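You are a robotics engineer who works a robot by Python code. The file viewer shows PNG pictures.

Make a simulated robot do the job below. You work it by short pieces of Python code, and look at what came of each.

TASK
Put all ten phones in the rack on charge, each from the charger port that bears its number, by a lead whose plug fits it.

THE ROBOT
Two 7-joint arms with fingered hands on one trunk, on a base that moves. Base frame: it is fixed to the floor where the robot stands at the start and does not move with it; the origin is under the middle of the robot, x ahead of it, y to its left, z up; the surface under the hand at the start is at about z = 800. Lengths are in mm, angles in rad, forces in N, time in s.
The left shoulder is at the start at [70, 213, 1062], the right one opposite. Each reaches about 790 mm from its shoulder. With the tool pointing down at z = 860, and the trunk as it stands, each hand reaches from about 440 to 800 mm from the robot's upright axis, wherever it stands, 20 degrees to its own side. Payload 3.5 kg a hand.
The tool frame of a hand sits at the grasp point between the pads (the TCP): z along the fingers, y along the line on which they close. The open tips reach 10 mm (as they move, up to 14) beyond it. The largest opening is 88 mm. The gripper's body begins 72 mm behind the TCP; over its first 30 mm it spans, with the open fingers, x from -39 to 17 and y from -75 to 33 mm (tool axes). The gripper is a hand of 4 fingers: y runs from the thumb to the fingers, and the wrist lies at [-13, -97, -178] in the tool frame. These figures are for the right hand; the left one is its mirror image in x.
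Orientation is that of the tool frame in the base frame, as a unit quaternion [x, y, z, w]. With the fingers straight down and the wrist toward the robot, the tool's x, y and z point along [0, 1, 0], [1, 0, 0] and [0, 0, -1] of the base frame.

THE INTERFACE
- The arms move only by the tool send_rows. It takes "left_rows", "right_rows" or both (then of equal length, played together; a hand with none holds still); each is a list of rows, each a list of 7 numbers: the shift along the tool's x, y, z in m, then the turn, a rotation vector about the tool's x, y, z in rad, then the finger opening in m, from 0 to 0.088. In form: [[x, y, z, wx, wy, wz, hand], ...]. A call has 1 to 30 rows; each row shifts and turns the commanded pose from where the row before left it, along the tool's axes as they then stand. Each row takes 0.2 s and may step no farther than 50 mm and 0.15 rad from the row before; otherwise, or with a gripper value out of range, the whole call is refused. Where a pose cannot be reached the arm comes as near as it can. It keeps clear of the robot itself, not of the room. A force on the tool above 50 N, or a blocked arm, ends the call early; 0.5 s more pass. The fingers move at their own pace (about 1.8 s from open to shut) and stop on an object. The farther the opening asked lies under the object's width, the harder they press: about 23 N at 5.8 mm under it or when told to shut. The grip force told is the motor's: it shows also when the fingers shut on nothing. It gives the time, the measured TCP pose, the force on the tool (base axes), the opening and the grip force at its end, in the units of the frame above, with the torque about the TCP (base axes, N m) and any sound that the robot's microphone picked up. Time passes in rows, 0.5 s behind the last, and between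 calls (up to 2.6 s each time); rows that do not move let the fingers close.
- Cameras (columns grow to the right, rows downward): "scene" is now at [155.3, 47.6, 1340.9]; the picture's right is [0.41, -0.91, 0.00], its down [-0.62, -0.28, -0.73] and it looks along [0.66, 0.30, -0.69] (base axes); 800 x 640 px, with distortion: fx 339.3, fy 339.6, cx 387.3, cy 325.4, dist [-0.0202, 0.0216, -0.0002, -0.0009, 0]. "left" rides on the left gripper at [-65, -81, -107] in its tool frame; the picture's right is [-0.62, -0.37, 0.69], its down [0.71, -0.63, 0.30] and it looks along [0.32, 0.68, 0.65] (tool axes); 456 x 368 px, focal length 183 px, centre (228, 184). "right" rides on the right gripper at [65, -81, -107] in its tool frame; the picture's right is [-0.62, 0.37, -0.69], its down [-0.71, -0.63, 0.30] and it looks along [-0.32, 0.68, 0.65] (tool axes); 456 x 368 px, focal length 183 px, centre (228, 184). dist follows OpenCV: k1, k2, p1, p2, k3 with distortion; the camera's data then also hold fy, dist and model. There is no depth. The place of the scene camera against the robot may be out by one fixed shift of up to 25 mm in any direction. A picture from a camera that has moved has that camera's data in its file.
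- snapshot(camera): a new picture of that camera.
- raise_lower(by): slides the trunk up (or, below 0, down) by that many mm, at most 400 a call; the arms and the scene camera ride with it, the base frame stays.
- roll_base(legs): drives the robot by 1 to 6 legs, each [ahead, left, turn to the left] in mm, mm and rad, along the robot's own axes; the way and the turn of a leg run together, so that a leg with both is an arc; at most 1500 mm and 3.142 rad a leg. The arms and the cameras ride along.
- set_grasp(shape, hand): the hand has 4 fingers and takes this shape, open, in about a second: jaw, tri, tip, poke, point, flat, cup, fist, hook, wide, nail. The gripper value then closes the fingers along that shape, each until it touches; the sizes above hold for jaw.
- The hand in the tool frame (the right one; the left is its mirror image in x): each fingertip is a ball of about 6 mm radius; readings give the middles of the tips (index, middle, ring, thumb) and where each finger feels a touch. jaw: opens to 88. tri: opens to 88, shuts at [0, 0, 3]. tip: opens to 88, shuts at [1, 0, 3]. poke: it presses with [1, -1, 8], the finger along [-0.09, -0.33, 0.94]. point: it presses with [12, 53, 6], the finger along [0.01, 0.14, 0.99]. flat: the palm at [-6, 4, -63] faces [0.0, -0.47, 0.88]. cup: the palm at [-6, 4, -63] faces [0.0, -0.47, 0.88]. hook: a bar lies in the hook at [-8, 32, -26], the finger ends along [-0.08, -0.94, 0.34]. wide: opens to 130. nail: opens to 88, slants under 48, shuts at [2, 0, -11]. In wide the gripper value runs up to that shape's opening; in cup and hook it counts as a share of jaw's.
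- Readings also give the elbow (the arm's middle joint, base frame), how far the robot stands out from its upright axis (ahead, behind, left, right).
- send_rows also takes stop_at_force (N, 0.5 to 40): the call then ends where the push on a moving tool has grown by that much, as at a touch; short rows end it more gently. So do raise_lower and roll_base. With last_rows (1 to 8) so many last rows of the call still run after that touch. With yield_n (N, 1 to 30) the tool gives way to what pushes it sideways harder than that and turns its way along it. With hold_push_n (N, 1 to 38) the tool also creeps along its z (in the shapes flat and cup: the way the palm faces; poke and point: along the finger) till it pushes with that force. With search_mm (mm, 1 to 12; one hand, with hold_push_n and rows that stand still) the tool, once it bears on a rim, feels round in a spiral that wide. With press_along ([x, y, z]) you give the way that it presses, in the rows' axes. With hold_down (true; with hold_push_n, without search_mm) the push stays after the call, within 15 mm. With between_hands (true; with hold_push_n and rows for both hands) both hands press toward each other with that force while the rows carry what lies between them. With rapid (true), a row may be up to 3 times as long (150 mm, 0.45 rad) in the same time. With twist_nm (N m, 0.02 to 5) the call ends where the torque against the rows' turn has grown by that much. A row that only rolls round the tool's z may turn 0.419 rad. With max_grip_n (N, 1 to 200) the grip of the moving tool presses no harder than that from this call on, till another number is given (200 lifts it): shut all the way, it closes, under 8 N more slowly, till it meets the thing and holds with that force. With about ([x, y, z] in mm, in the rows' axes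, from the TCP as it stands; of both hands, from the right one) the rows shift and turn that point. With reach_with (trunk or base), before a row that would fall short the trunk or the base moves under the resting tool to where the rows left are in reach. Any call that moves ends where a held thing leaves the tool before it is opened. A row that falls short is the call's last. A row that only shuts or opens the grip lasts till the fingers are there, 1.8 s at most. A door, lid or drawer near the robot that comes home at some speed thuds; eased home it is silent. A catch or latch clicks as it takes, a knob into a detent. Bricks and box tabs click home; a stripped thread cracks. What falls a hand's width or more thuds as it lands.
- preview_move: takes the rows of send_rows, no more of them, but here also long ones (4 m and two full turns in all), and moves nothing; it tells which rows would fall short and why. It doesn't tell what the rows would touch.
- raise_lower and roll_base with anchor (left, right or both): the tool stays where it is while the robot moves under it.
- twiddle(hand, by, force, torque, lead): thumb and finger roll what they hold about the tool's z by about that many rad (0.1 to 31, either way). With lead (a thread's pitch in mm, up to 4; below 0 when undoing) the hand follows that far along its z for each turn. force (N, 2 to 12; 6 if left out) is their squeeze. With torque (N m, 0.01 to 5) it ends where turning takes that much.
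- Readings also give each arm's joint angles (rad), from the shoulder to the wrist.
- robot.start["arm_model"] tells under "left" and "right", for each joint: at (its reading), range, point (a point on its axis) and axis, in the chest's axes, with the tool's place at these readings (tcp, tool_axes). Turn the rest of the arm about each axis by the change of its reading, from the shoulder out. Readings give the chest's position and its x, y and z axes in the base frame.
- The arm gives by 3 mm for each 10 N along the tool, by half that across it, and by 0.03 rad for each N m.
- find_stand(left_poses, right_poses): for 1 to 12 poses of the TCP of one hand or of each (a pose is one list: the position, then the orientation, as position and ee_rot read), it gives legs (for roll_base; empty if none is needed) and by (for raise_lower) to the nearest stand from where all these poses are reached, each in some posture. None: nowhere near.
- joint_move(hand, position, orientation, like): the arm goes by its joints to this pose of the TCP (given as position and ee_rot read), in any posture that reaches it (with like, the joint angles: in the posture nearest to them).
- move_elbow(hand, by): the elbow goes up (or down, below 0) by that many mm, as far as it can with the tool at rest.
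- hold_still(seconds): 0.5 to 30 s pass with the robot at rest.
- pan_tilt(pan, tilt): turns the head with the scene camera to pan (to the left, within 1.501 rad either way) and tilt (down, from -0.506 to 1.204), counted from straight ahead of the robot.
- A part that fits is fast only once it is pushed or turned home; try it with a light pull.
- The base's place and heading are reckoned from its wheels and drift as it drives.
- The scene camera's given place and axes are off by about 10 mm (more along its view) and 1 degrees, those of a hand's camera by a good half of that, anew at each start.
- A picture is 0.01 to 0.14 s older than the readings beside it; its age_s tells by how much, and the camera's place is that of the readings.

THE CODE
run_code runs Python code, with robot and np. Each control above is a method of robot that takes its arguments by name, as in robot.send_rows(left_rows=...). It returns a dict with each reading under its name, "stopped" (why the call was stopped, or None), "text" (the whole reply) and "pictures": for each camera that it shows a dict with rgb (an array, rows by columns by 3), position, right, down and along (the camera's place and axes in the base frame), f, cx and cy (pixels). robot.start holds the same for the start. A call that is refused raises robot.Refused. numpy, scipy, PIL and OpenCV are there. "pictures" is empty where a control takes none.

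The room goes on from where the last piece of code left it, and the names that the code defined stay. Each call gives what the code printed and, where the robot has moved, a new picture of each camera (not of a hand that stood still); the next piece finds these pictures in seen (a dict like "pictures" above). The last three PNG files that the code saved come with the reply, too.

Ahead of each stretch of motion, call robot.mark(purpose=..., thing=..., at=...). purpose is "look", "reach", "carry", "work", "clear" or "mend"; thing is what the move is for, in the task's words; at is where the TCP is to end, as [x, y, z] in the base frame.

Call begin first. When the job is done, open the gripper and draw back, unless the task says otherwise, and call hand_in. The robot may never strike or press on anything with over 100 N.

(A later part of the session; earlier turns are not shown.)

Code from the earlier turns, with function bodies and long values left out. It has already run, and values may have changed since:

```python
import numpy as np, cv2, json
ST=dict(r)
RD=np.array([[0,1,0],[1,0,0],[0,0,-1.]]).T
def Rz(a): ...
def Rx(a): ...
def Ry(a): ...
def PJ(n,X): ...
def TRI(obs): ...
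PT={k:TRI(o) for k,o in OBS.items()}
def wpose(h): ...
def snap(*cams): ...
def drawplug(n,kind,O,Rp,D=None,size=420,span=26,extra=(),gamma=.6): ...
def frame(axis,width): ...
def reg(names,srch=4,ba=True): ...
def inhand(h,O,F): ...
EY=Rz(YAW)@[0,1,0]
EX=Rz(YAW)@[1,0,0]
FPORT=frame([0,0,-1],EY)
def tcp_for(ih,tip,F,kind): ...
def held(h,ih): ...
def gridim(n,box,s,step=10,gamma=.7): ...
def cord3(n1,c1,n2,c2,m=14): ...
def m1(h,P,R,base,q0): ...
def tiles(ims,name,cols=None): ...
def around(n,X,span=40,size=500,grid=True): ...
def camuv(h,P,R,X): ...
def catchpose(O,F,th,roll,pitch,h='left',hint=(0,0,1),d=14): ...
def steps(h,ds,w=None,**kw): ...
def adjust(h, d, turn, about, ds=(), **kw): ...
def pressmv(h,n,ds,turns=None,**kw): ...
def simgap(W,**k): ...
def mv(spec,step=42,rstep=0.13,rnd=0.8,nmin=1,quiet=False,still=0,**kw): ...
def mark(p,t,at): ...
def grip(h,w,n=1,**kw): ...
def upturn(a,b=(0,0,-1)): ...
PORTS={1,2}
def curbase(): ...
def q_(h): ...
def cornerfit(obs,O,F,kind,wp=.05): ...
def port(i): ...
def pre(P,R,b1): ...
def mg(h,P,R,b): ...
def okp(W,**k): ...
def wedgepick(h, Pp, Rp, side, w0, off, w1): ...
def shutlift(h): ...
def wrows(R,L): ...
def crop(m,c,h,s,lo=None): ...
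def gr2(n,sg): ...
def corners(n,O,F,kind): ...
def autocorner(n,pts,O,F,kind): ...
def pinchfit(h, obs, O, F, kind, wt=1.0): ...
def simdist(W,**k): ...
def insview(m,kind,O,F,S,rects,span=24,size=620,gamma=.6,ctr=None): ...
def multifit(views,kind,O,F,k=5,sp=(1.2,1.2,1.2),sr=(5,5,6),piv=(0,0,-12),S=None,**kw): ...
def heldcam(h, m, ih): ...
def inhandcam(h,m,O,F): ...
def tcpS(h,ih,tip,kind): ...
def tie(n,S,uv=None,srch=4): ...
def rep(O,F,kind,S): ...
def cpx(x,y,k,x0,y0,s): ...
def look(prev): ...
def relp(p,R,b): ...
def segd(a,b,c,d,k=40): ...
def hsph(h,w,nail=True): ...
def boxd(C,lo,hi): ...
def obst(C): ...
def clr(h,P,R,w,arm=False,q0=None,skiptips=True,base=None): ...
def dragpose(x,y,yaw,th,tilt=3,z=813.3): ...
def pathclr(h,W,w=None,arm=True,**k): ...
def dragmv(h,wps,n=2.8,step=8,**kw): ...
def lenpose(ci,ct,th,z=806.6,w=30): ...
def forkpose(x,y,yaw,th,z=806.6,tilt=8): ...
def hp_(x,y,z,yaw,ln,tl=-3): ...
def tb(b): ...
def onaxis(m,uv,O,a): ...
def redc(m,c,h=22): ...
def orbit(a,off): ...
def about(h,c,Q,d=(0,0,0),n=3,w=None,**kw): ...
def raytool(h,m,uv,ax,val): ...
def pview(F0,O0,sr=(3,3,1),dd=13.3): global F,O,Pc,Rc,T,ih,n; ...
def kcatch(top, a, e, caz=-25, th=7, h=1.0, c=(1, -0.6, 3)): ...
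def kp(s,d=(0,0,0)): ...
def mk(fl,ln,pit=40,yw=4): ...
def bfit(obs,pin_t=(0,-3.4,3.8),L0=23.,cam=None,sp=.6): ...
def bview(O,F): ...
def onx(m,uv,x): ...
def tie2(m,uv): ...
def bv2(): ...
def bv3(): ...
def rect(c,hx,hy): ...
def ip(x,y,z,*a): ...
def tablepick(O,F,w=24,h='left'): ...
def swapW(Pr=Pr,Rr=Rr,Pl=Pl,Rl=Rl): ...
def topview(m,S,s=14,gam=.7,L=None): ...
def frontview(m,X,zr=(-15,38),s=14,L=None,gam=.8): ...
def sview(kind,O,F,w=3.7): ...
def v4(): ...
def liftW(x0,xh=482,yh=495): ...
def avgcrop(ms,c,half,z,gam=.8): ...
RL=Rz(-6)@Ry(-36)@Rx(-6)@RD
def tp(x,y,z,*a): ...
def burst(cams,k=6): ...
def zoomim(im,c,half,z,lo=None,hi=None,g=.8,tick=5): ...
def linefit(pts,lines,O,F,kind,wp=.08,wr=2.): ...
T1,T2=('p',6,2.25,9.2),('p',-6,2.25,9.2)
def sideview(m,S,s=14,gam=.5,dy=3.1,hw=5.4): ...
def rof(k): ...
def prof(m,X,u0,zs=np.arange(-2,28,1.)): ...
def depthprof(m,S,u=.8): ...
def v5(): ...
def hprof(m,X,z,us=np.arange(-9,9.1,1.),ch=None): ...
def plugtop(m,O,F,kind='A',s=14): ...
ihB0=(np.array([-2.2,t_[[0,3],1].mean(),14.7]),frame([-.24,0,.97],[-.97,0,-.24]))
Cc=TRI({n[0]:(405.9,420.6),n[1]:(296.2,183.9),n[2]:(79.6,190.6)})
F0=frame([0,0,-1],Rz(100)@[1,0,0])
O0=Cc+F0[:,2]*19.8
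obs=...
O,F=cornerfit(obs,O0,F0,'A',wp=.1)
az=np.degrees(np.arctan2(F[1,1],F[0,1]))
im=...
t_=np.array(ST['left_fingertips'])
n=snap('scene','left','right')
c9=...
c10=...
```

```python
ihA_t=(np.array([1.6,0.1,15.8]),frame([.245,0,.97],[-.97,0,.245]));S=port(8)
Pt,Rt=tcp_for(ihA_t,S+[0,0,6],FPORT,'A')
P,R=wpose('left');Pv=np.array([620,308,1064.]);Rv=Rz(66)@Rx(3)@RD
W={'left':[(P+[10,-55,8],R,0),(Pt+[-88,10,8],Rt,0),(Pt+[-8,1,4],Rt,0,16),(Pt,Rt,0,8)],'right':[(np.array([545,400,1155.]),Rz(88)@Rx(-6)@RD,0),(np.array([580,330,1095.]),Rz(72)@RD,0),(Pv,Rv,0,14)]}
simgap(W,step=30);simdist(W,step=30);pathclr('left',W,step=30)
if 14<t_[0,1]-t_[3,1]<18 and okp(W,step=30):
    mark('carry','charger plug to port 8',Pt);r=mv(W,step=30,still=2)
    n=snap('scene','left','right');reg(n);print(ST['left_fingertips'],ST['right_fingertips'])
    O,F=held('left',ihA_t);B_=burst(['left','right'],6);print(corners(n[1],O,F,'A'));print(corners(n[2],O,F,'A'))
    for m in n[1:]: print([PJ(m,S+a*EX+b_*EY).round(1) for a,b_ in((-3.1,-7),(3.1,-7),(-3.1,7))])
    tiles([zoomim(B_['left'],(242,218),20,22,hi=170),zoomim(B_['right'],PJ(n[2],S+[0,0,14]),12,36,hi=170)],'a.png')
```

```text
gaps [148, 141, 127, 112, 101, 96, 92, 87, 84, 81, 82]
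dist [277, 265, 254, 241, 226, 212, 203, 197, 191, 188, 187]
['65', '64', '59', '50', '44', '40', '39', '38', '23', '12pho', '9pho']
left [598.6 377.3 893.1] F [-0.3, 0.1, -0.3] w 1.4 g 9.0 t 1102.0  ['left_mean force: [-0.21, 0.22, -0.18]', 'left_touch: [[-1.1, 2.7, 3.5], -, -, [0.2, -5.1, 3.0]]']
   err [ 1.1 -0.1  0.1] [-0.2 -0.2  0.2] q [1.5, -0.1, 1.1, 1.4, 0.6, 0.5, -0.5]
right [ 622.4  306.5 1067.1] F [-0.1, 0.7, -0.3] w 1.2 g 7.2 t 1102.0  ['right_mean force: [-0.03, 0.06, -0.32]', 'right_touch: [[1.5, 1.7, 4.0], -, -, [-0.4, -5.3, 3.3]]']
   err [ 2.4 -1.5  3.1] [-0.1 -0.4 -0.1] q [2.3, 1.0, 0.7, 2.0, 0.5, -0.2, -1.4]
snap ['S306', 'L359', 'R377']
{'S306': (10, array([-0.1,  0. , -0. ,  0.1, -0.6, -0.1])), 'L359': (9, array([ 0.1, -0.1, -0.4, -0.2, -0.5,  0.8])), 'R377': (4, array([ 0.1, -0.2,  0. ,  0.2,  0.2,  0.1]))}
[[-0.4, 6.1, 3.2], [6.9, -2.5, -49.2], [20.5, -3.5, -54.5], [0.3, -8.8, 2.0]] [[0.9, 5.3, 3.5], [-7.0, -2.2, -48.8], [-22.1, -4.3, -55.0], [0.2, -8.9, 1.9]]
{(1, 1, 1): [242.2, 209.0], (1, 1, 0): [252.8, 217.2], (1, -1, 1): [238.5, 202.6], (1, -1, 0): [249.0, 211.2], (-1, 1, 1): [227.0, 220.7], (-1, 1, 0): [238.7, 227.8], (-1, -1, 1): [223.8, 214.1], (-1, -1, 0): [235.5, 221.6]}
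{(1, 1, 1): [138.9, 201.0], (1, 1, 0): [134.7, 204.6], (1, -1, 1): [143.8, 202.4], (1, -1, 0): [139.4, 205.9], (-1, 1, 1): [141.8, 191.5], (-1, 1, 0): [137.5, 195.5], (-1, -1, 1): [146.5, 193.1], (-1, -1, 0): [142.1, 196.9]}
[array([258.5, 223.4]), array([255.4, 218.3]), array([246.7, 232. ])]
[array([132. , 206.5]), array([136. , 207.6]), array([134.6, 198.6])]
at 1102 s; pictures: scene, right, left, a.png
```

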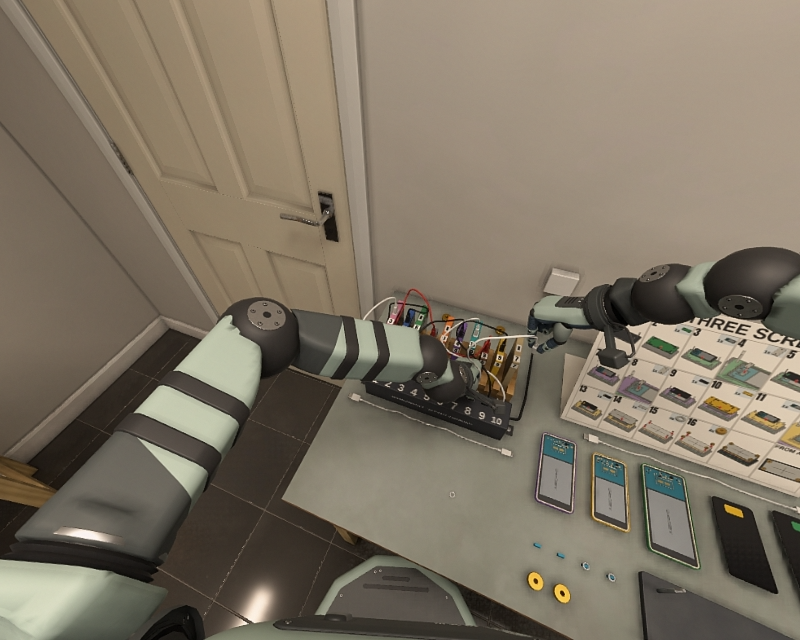

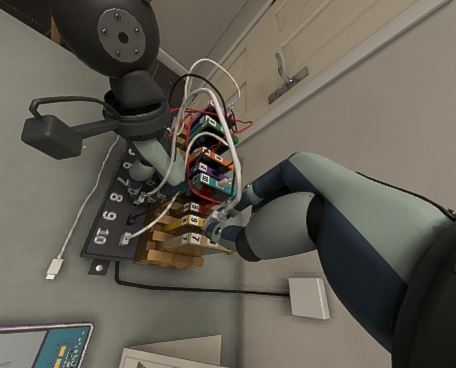

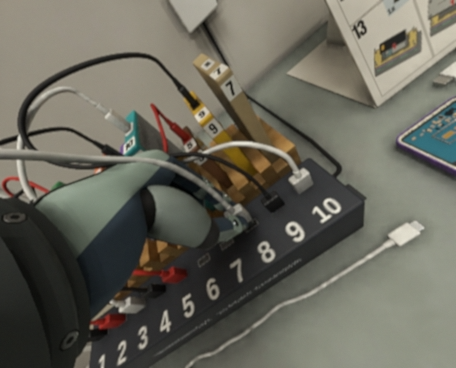

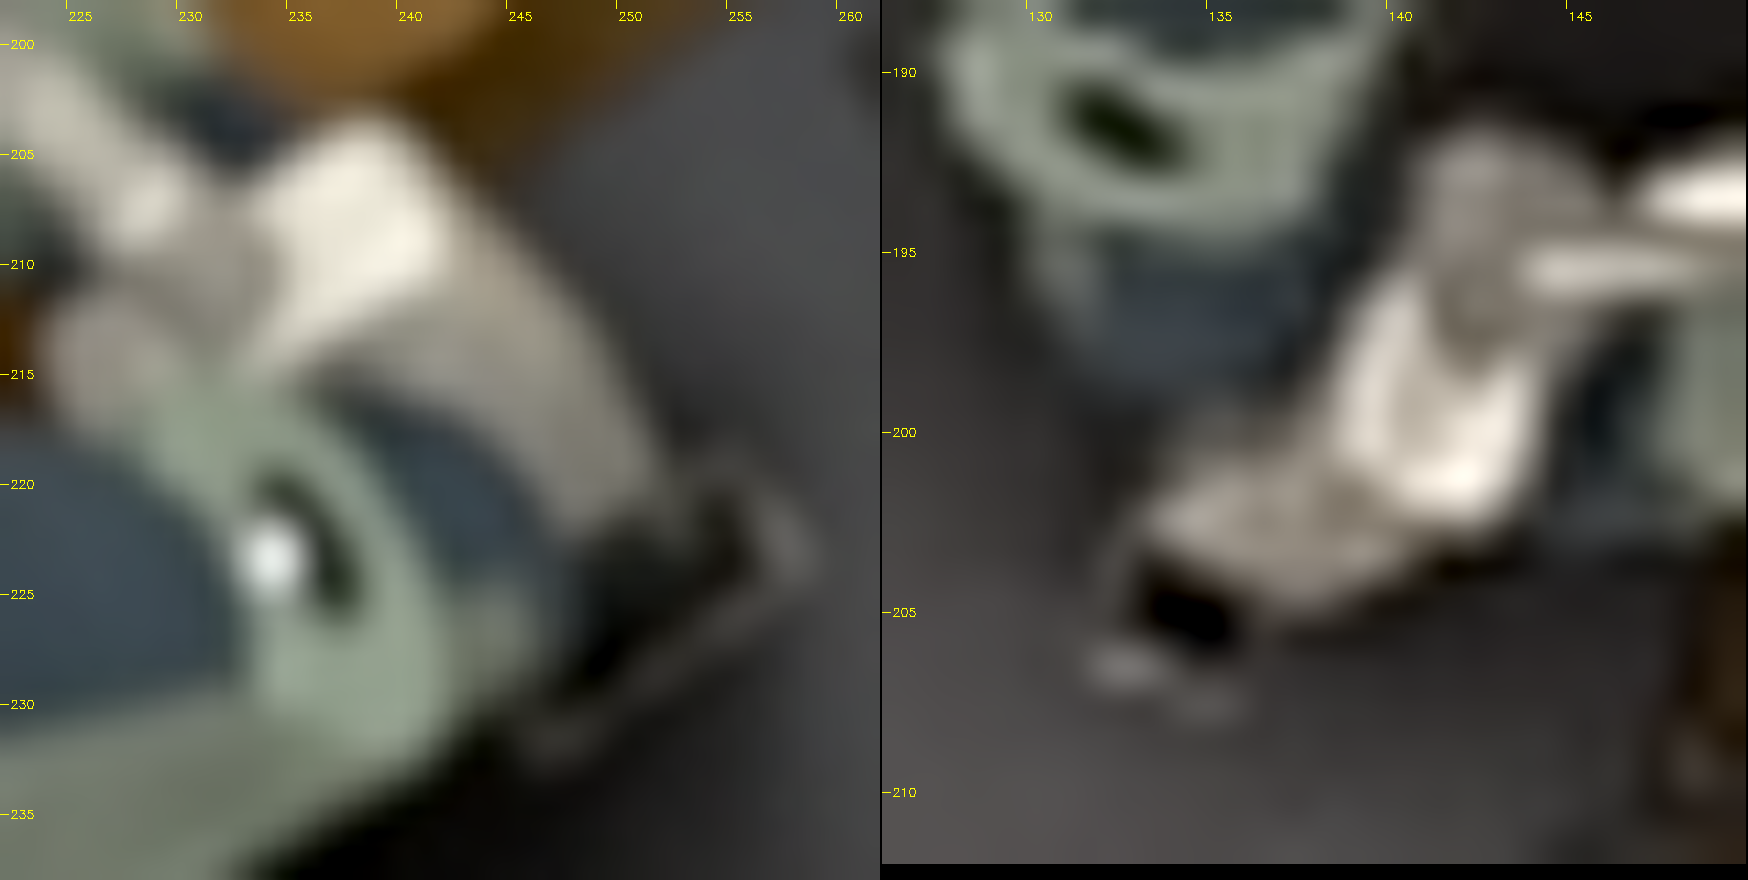

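```python
pts=[(n[1],(1,-1,1),(239.2,202.8)),(n[1],(1,1,1),(243,209.6)),(n[1],(1,-1,0),(248.8,212.7)),(n[1],(1,1,0),(252.2,219.2)),(n[1],(-1,-1,1),(223.8,213.3)),
(n[2],(-1,1,1),(141.3,191.8)),(n[2],(-1,-1,1),(146,193.1)),(n[2],(1,-1,1),(143.2,202.4)),(n[2],(1,1,1),(138.5,201)),(n[2],(1,1,0),(133.5,202.9)),(n[2],(1,-1,0),(138,204.8))]
O2,F2=linefit(pts,[(n[1],(1,1,0),(-1,1,0),(248,222.5))],O,F,'A');rep(O2,F2,'A',S);inhand('left',O2,F2)
tiles([insview(m,'A',O2,F2,S,[(S,2.9,6.7)],22,450,ctr=S+[0,0,14]) for m in n[1:]],'a.png')
```

```text
res [ 0.2  0.4 -0.5 -0.6  0.2  0.8 -0.1 -0.2  0.5  0.1  0.3 -0.2 -0.2  0.  -0.6 -0.2 -0.2 -0.2  0.3  0.5  0.1 -0.1 -0.6]
tip [-2.34  0.79  8.31] tilt [-2.1  4.2] yaw -1.3
in hand left [ 1.61 -2.03 13.68] axis [ 0.32 -0.04  0.95] width [-0.95 -0.03  0.32]
at 1102 s; pictures: a.png
```

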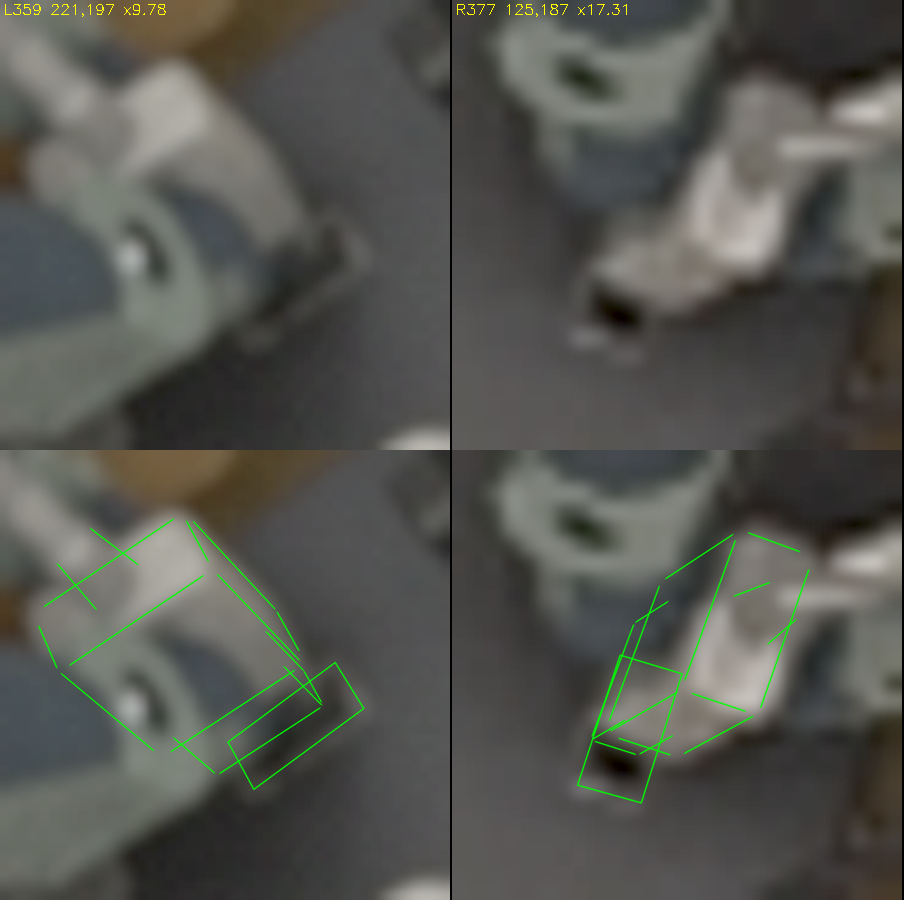

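```python
tip=S+[-2.1,.9,8.1];ihc=inhandcam('left',n[1],tip-9.2*F2[:,2],F2)
mark('work','charger plug into port 8',wpose('left')[0]+[2,-1,-17])
r=adjust('left',np.array([2.0,-.9,-3.]),upturn(F2[:,2])*.8+[0,0,1.],tip,[[0,0,-2.6],[0,0,0]])
n=snap('scene','left','right');reg(n);O,F=heldcam('left',n[1],ihc);rep(O,F,'A',S);print(ST['left_fingertips'])
B_=burst(['left','right'],6);print(corners(n[1],O,F,'A'));print(corners(n[2],O,F,'A'))
for m in n[1:]: print([PJ(m,S+a*EX+b_*EY).round(1) for a,b_ in((-3.1,-7),(3.1,-7),(-3.1,7))],[PJ(m,O+F@c[1:]).round(1) for c in(T1,T2)])
tiles([zoomim(B_['left'],(242,218),20,22,hi=120,g=.7),zoomim(B_['right'],PJ(n[2],S+[0,0,14]),12,36,hi=150,g=.7)],'a.png')
```

```text
left [600.  377.8 887.6] F [-0.9, 0.0, -0.3] w 1.4 g 8.6 t 1102.8  ['left_touch: [[-1.0, 3.4, 3.6], -, -, [0.0, -4.9, 2.6]]']
   moved [ 1.92  0.8  -5.65]
snap ['S307', 'L360', 'R378']
{'S307': (9, array([-0.1,  0. ,  0. ,  0.1, -0.8,  0. ])), 'L360': (8, array([-0. ,  0.4, -0. , -0.5, -0.7,  0.2])), 'R378': (4, array([ 0.2,  0.1,  0. , -0. ,  0.3, -0. ]))}
tip [-0.19  0.41  2.53] tilt [-0.9  1. ] yaw -0.3
[[-0.4, 6.1, 3.2], [6.9, -2.5, -49.2], [20.5, -3.5, -54.5], [0.3, -8.8, 2.0]]
{(1, 1, 1): [243.0, 209.0], (1, 1, 0): [252.5, 219.1], (1, -1, 1): [239.5, 202.6], (1, -1, 0): [249.1, 212.9], (-1, 1, 1): [226.6, 219.9], (-1, 1, 0): [237.5, 228.9], (-1, -1, 1): [223.7, 213.3], (-1, -1, 0): [234.5, 222.6]}
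{(1, 1, 1): [138.0, 201.4], (1, 1, 0): [133.7, 204.7], (1, -1, 1): [142.8, 202.9], (1, -1, 0): [138.3, 206.0], (-1, 1, 1): [141.1, 192.0], (-1, 1, 0): [136.7, 195.6], (-1, -1, 1): [145.7, 193.6], (-1, -1, 0): [141.2, 197.1]}
[array([256.7, 223.8]), array([253.6, 218.6]), array([244.1, 232.2])] [array([254. , 223.1]), array([243.1, 230.3])]
[array([131.9, 206.4]), array([135.8, 207.4]), array([134.5, 198.5])] [array([133. , 205.2]), array([135.3, 198.5])]
at 1103 s; pictures: scene, left, a.png
```

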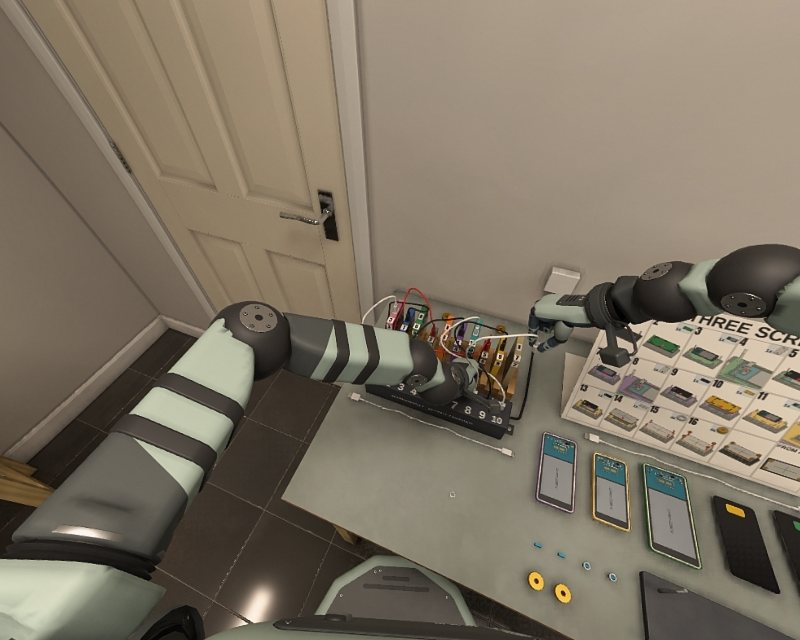

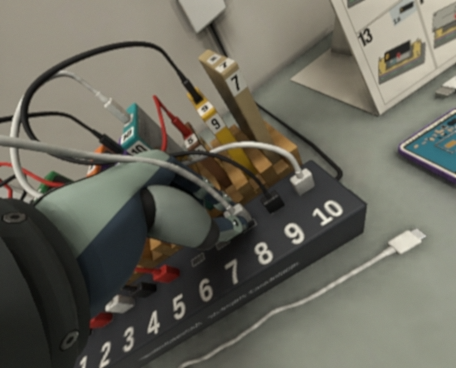

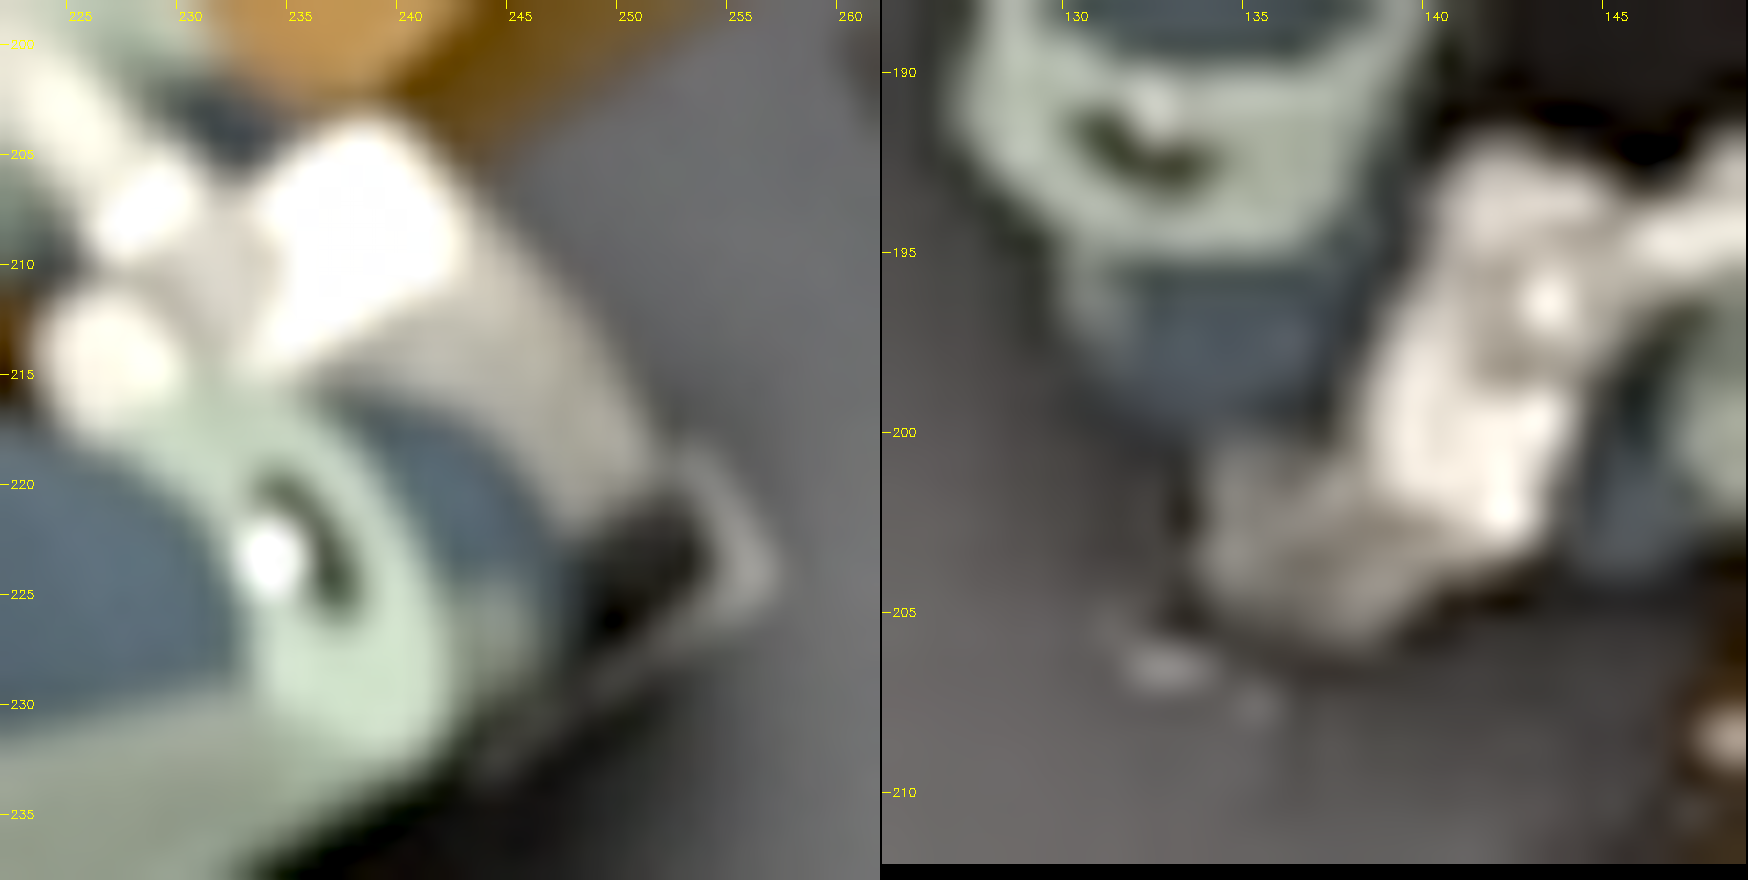

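```python
r=steps('left',[[-.1,-.4,-1.2]]+[[0,0,-1.2]]*5,stop_at_force=3)
n=snap('left');reg(n);O,F=heldcam('left',n[0],ihc);rep(O,F,'A',S)
r=pressmv('left',8,[[-.3,0,0]]*3+[[0,0,0]]*3,max_grip_n=15);print(ST['left_fingertips'])
n=snap('scene','left','right');reg(n);O,F=heldcam('left',n[1],ihc);rep(O,F,'A',S)
B_=burst(['left','right'],4);print(corners(n[1],O,F,'A'));print(corners(n[2],O,F,'A'))
tiles([zoomim(B_['left'],(242,218),20,16,hi=120,g=.7),zoomim(B_['right'],PJ(n[2],S+[0,0,14]),12,26,hi=150,g=.7)],'a.png')
```

```text
left [599.1 378.9 883.9] F [-0.1, -0.4, 0.1] w 1.5 g 8.7 t 1104.7 stopped in row 6 (left hand): the force on the tool changed by as much ['left_touch: [[-0.8, 2.0, 4.0], -, -, [0.2, -3.9, 2.5]]']
   moved [-0.34  1.57 -4.2 ]
snap ['L361']
{'L361': (8, array([-0. , -0.4,  0.5,  0.2, -0.8,  0.1]))}
tip [-0.07  0.27 -1.21] tilt [-1.   0.9] yaw -0.3
left [599.8 376.4 881.1] F [-0.1, 0.9, 6.7] w 0.1 g 14.8 t 1106.2  ['left_mean force: [-0.13, 0.74, 6.69]', 'left_touch: [[-1.2, 4.0, 4.1], -, -, [0.1, -3.8, 3.1]]']
   moved [ 1.13 -1.21 -3.13]
[[-1.1, 6.2, 4.4], [6.9, -2.5, -49.2], [20.5, -3.5, -54.5], [0.2, -8.2, 2.0]]
snap ['S308', 'L362', 'R379']
{'S308': (8, array([-0.1, -0. , -0. ,  0.1, -0.6,  0.1])), 'L362': (8, array([-0.2, -0.4,  0.2, -0.1, -1.2, -0.2])), 'R379': (3, array([ 0.1, -0.2,  0. ,  0.3,  0.1,  0.2]))}
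tip [-0.21 -0.78 -3.85] tilt [-0.6  0.6] yaw -0.1
{(1, 1, 1): [243.0, 209.0], (1, 1, 0): [252.5, 219.1], (1, -1, 1): [239.5, 202.6], (1, -1, 0): [249.1, 212.9], (-1, 1, 1): [226.6, 219.9], (-1, 1, 0): [237.5, 228.9], (-1, -1, 1): [223.7, 213.3], (-1, -1, 0): [234.5, 222.6]}
{(1, 1, 1): [136.6, 203.4], (1, 1, 0): [132.5, 206.6], (1, -1, 1): [141.4, 204.8], (1, -1, 0): [137.1, 207.9], (-1, 1, 1): [139.6, 194.1], (-1, 1, 0): [135.5, 197.6], (-1, -1, 1): [144.3, 195.6], (-1, -1, 0): [139.9, 199.0]}
at 1106 s; pictures: scene, left, a.png
```

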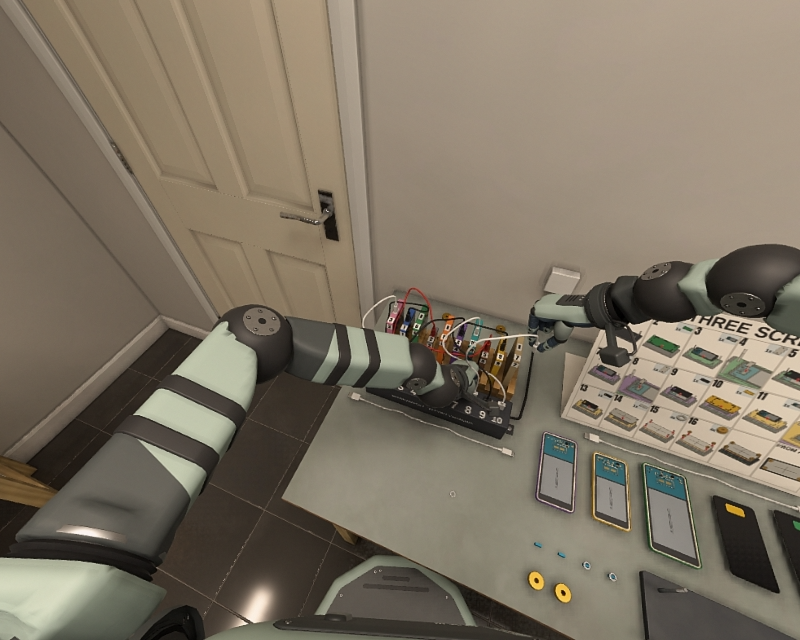

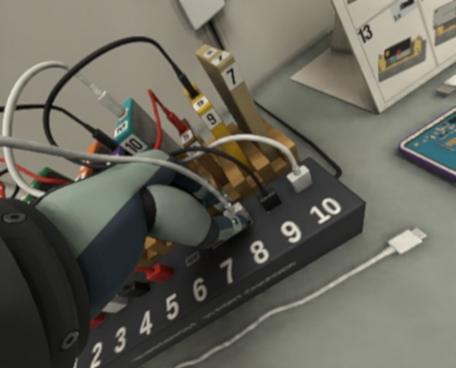

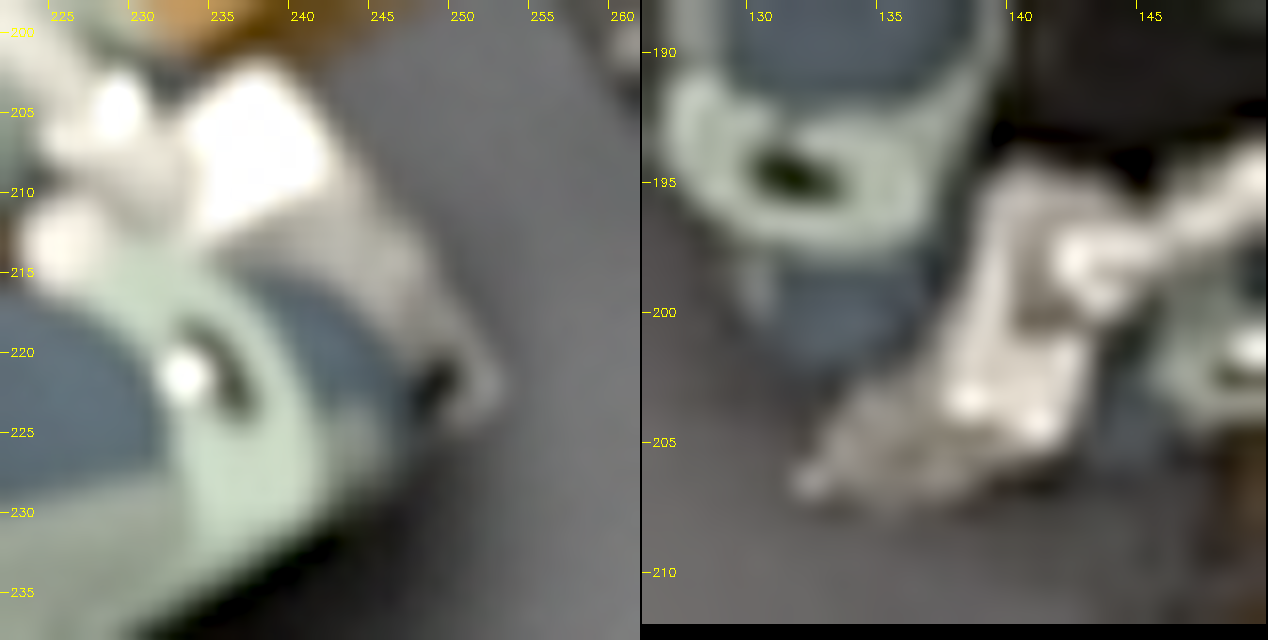

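```python
r=pressmv('left',19.5,[[-.35,.3,0]]*4+[[0,0,0]]*6,max_grip_n=21);print(ST['left_fingertips'])
n=snap('scene','left','right');reg(n);O,F=heldcam('left',n[1],ihc);rep(O,F,'A',S)
tiles([insview(m,'A',S+[0,0,.3],FPORT,S,[],22,400,ctr=S+[0,0,10]) for m in n[1:]],'a.png')
```

```text
left [599.1 379.  874.6] F [-2.4, 2.9, 18.8] w 0.3 g 21.0 t 1108.5  ['left_mean force: [-2.35, 2.08, 17.69]', 'left_touch: [[-0.7, 4.0, 4.0], -, -, [-0.7, -4.4, 1.5]]', 'heard: snap']
   moved [ 0.59  2.53 -6.68]
[[-1.1, 6.2, 4.4], [6.9, -2.5, -49.2], [20.5, -3.5, -54.5], [-1.7, -6.8, 1.6]]
snap ['S309', 'L363', 'R380']
{'S309': (6, array([-0.1, -0. , -0. ,  0.1, -0.5,  0.4])), 'L363': (7, array([ 0.5, -0.3,  0.4,  0.6,  0.7, -0.1])), 'R380': (3, array([-0.1,  0.1, -0.2, -0.1, -0.2, -0. ]))}
tip [ -0.45  -0.31 -10.83] tilt [-0.2  0.3] yaw -0.0
at 1109 s; pictures: scene, left, a.png
```

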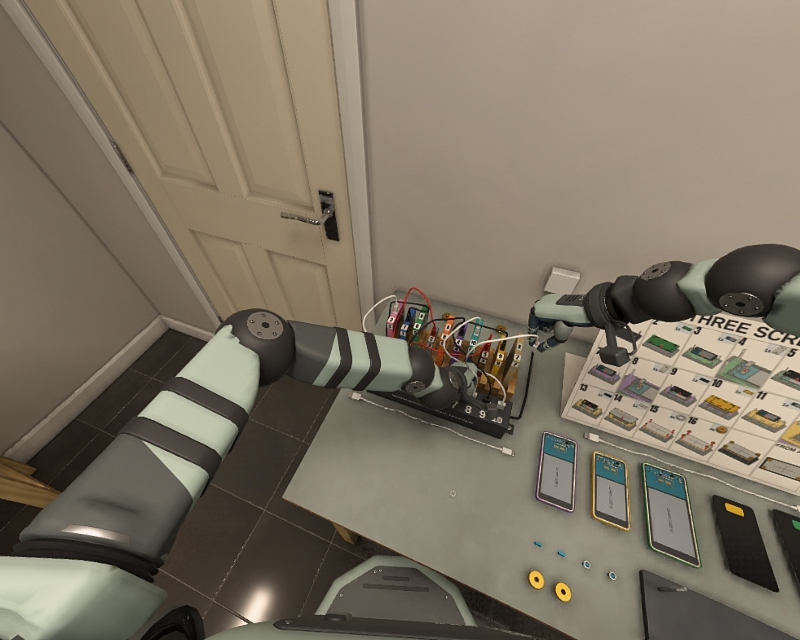

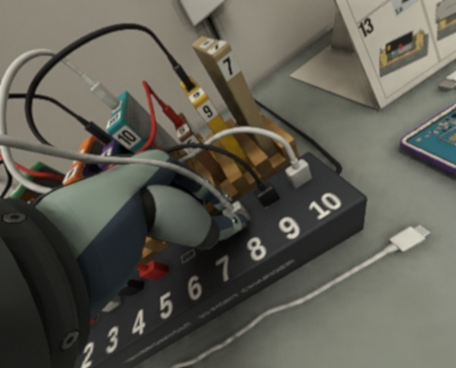

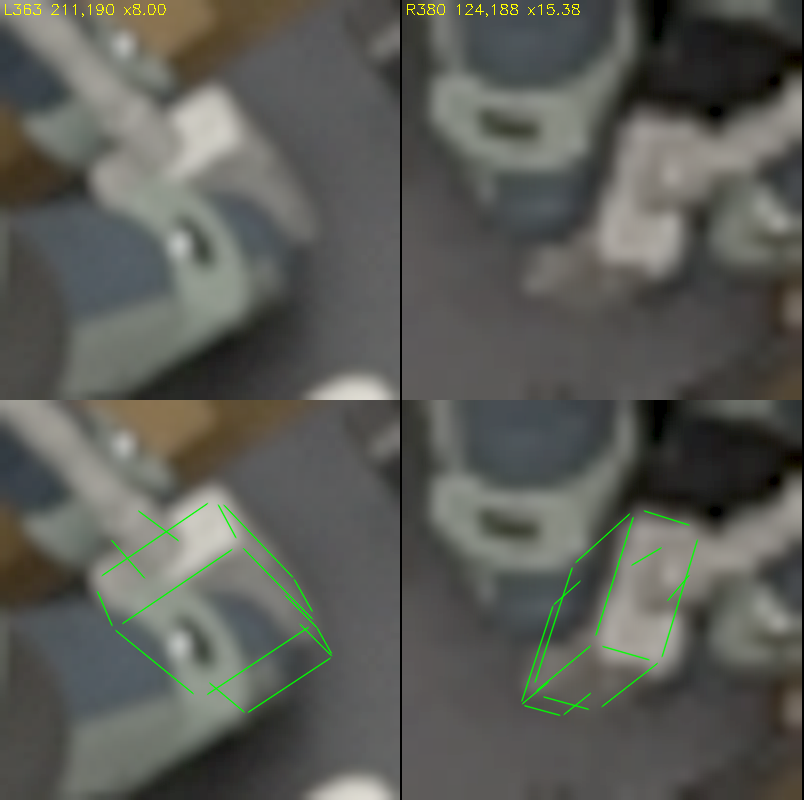

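```python
r=steps('left',[[.1,.4,5.6],[0,.3,4.6],[0,.1,3.6],[0,0,0],[0,0,0],[0,0,0]])
PORTS.add(8)
n=snap('scene','left','right');reg(n);t_=np.array(ST['right_fingertips']);print(t_.tolist(),ST['right_touch'])
O,F=held('right',ihB0);print(corners(n[2],O,F,'C'));B_=burst(['right','scene'],4)
tiles([zoomim(B_['right'],(214,220),20,16,hi=190),drawplug(n[0],'C',O,F,size=320,span=24,gamma=1.),around(n[2],np.array([670,450,990.]),110,640,False)],'a.png')
```

```text
left [597.5 377.8 876.3] F [4.3, -0.8, -1.9] w 0.0 g 20.8 t 1109.8  ['left_mean force: [2.98, -1.08, -1.63]', 'left_touch: [[-1.6, 4.4, 4.4], -, -, [0.4, -4.4, 2.2]]']
   moved [-0.78 -0.05  1.35]
snap ['S310', 'L364', 'R381']
{'S310': (6, array([-0.1, -0. ,  0. ,  0.2, -0.4,  0.3])), 'L364': (8, array([-0.1, -0.2,  0.5,  0.2, -0.6,  0.6])), 'R381': (3, array([ 0.8,  0.6,  0.3, -0.6,  1.3, -0.6]))}
[[0.9, 5.3, 3.5], [-7.0, -2.2, -48.8], [-22.1, -4.3, -55.0], [0.2, -9.0, 1.3]] [[1.0, 1.4, 3.9], None, None, [0.5, -5.4, 3.0]]
{(1, 1, 1): [226.1, 226.5], (1, 1, 0): [213.9, 233.7], (1, -1, 1): [229.0, 220.2], (1, -1, 0): [217.0, 227.8], (-1, 1, 1): [213.8, 217.4], (-1, 1, 0): [202.7, 225.5], (-1, -1, 1): [217.2, 211.2], (-1, -1, 0): [206.0, 219.7]}
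at 1110 s; pictures: scene, a.png
```

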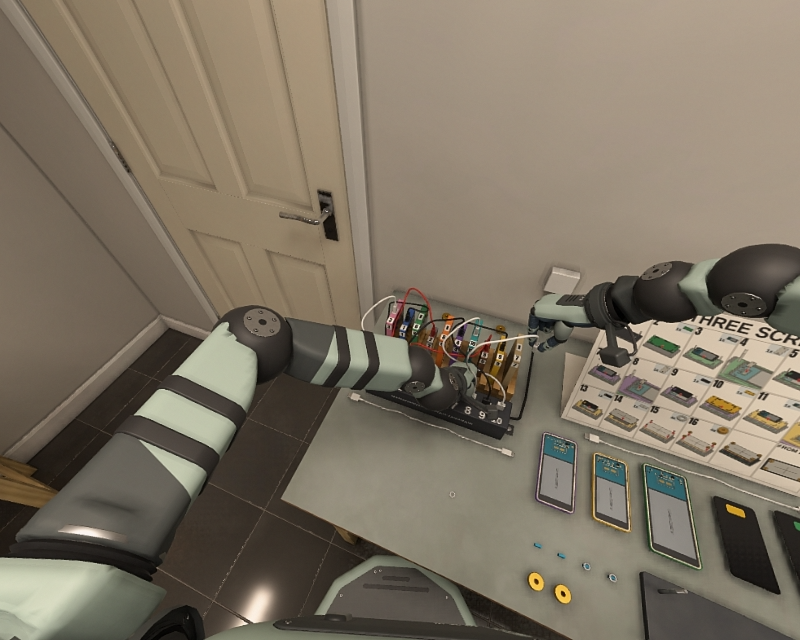

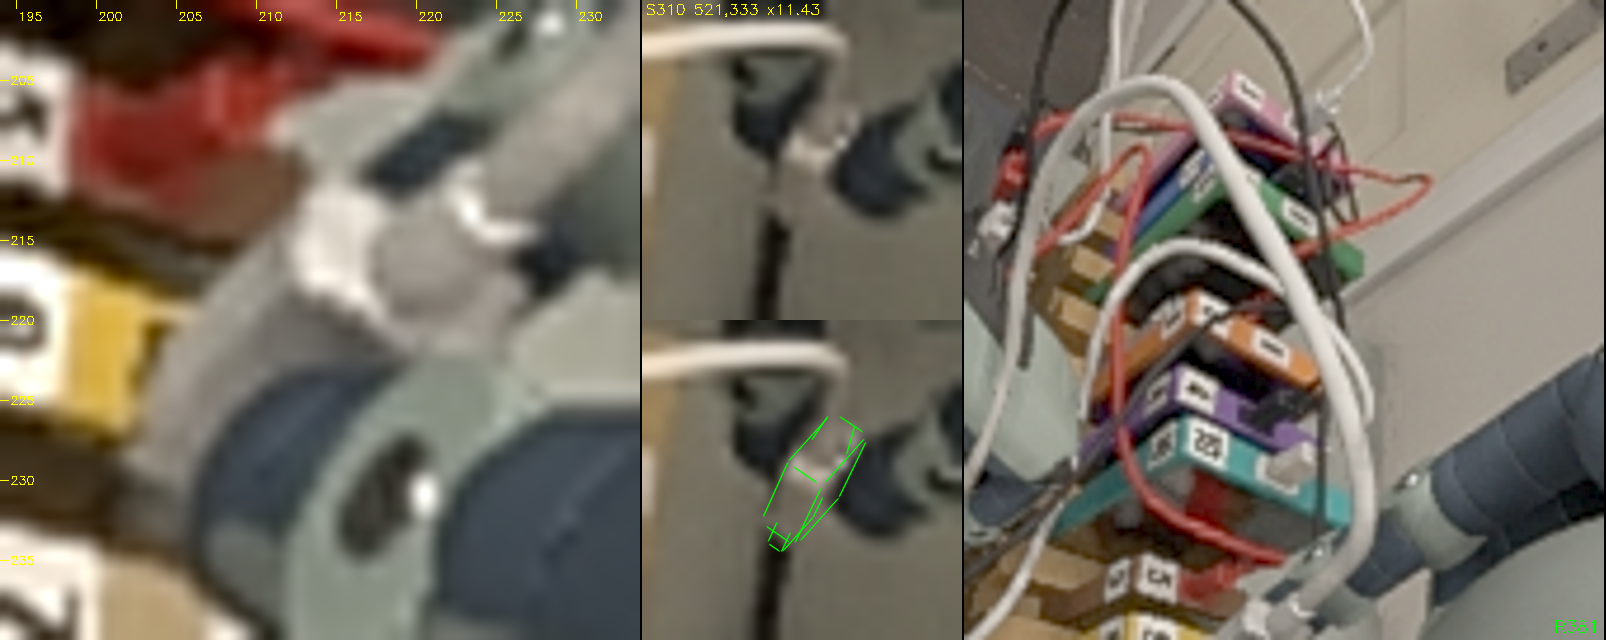

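```python
pts=[(n[2],(-1,-1,1),(214.8,211.5)),(n[2],(-1,1,1),(212.2,217.3)),(n[2],(-1,-1,0),(204.8,221.5)),(n[2],(-1,1,0),(202.3,227.5))]
O2,F2=linefit(pts,[],O,F,'C',wp=.3,wr=5);ihB=inhand('right',O2,F2)
ihB=(np.array([ihB[0][0],-2.0,ihB[0][2]]),frame([ihB[1][0,2],-.03,ihB[1][2,2]],[-.95,0,-.3]))
S=PT['orange'].copy();b=curbase()
Pt,Rt=tcpS('right',ihB,S+[0,0,10],'C');PL=np.array([538,522,1000.]);print(Pt,camuv('left',PL,RL,S+[0,0,10]),m1('left',PL,RL,b,q_('left')),m1('right',Pt,Rt,b,q_('right')),clr('right',Pt-[0,0,16],Rt,6,True))
mark('clear','charger plug in port 8',PL)
r=steps('left',[[1.4,-.4,-.5],[0,0,0],[0,0,0]],w=20)
P,R=wpose('left');P2,R2=wpose('right')
W1={'left':[(P-28*R[:,2]+[-2,3,0],R,21,14),(P-52*R[:,2]+[-28,18,0],R,22,20)]}
mv(W1,step=22)
W={'left':[(np.array([520,450,955.]),Ry(-15)@R,22),(PL,RL,22)],'right':[(np.array([655,385,1095.]),Rz(-12)@Rt,0),(Pt+[12,-8,85],Rt,0),(Pt+[6,0,30],Rt,0,18),(Pt,Rt,0,9)]}
simgap(W,step=26);pathclr('right',W,step=26)
if okp(W,step=26):
    mark('carry','phone plug to phone 8',Pt);r=mv(W,step=26,still=2,max_grip_n=10)
    n=snap('scene','left','right');reg(n)
    O,F=held('right',ihB)
    tiles([insview(m,'C',O,F,S,[(S,4.2,1.3)],26,600,ctr=S+[0,0,14]) for m in n],'a.png')
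```

```text
res [-0.   0.2  0.1 -0.   0.   0.2  0.  -0.4]
in hand right [-2.24 -2.74 14.98] axis [-0.31 -0.04  0.95] width [-0.95  0.07 -0.31]
[690.11 468.49 989.78] (array([269., 169., 289.]), array([ 401.,  483., 1043.])) 0.38 0.62 (18, {'phones': (18, 0)}, 0.61)
left [599.9 379.  878. ] F [0.1, 0.4, 0.5] w 24.0 g 0.1 t 1110.9  ['left_mean force: [0.07, -0.48, -1.06]']
   moved [2.78 1.5  1.34]
left [570.  412.4 928.1] F [-0.8, -0.3, 0.2] w 20.0 g 0.0 t 1112.5  []
   err [ 0.5 -0.6  1.1] [-0.1 -0.1 -0.1] q [1.6, 0.1, 1.1, 1.7, 0.6, 0.6, -0.4]
gaps [108, 112, 113, 117, 123, 131, 140, 146, 140, 132, 129, 127, 124, 124, 124]
['99', '99', '99', '99', '99', '99', '99', '99', '96', '79', '65', '55', '47', '38', '34']
left [537.9 522.3 999.9] F [0.5, -0.3, 0.4] w 20.0 g 0.1 t 1116.9  ['left_mean force: [0.09, 0.11, -0.06]']
   err [-0.2  0.5 -0.2] [-0.1  0.3 -0.1] q [1.7, 0.4, 0.4, 2.1, -1.0, 1.0, -1.7]
right [690.7 468.1 989.9] F [0.8, 0.2, -0.7] w 0.5 g 10.0 t 1116.9  ['right_mean force: [-0.02, -0.06, -0.22]', 'right_touch: [[0.7, 2.0, 2.7], -, -, [0.6, -4.9, 3.5]]']
   err [ 0.9 -0.6  0.1] [-0.   0.1  0.1] q [1.6, 0.2, 0.8, 0.6, 0.2, -1.1, -1.4]
snap ['S311', 'L365', 'R382']
{'S311': (12, array([-0.1,  0. ,  0.1,  0. , -0.7, -0. ])), 'L365': (7, array([ 0. ,  0.5, -0.1, -0.2,  0.3,  0.7])), 'R382': (0, array([0., 0., 0., 0., 0., 0.]))}
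at 1117 s; pictures: scene, right, left, a.png
```

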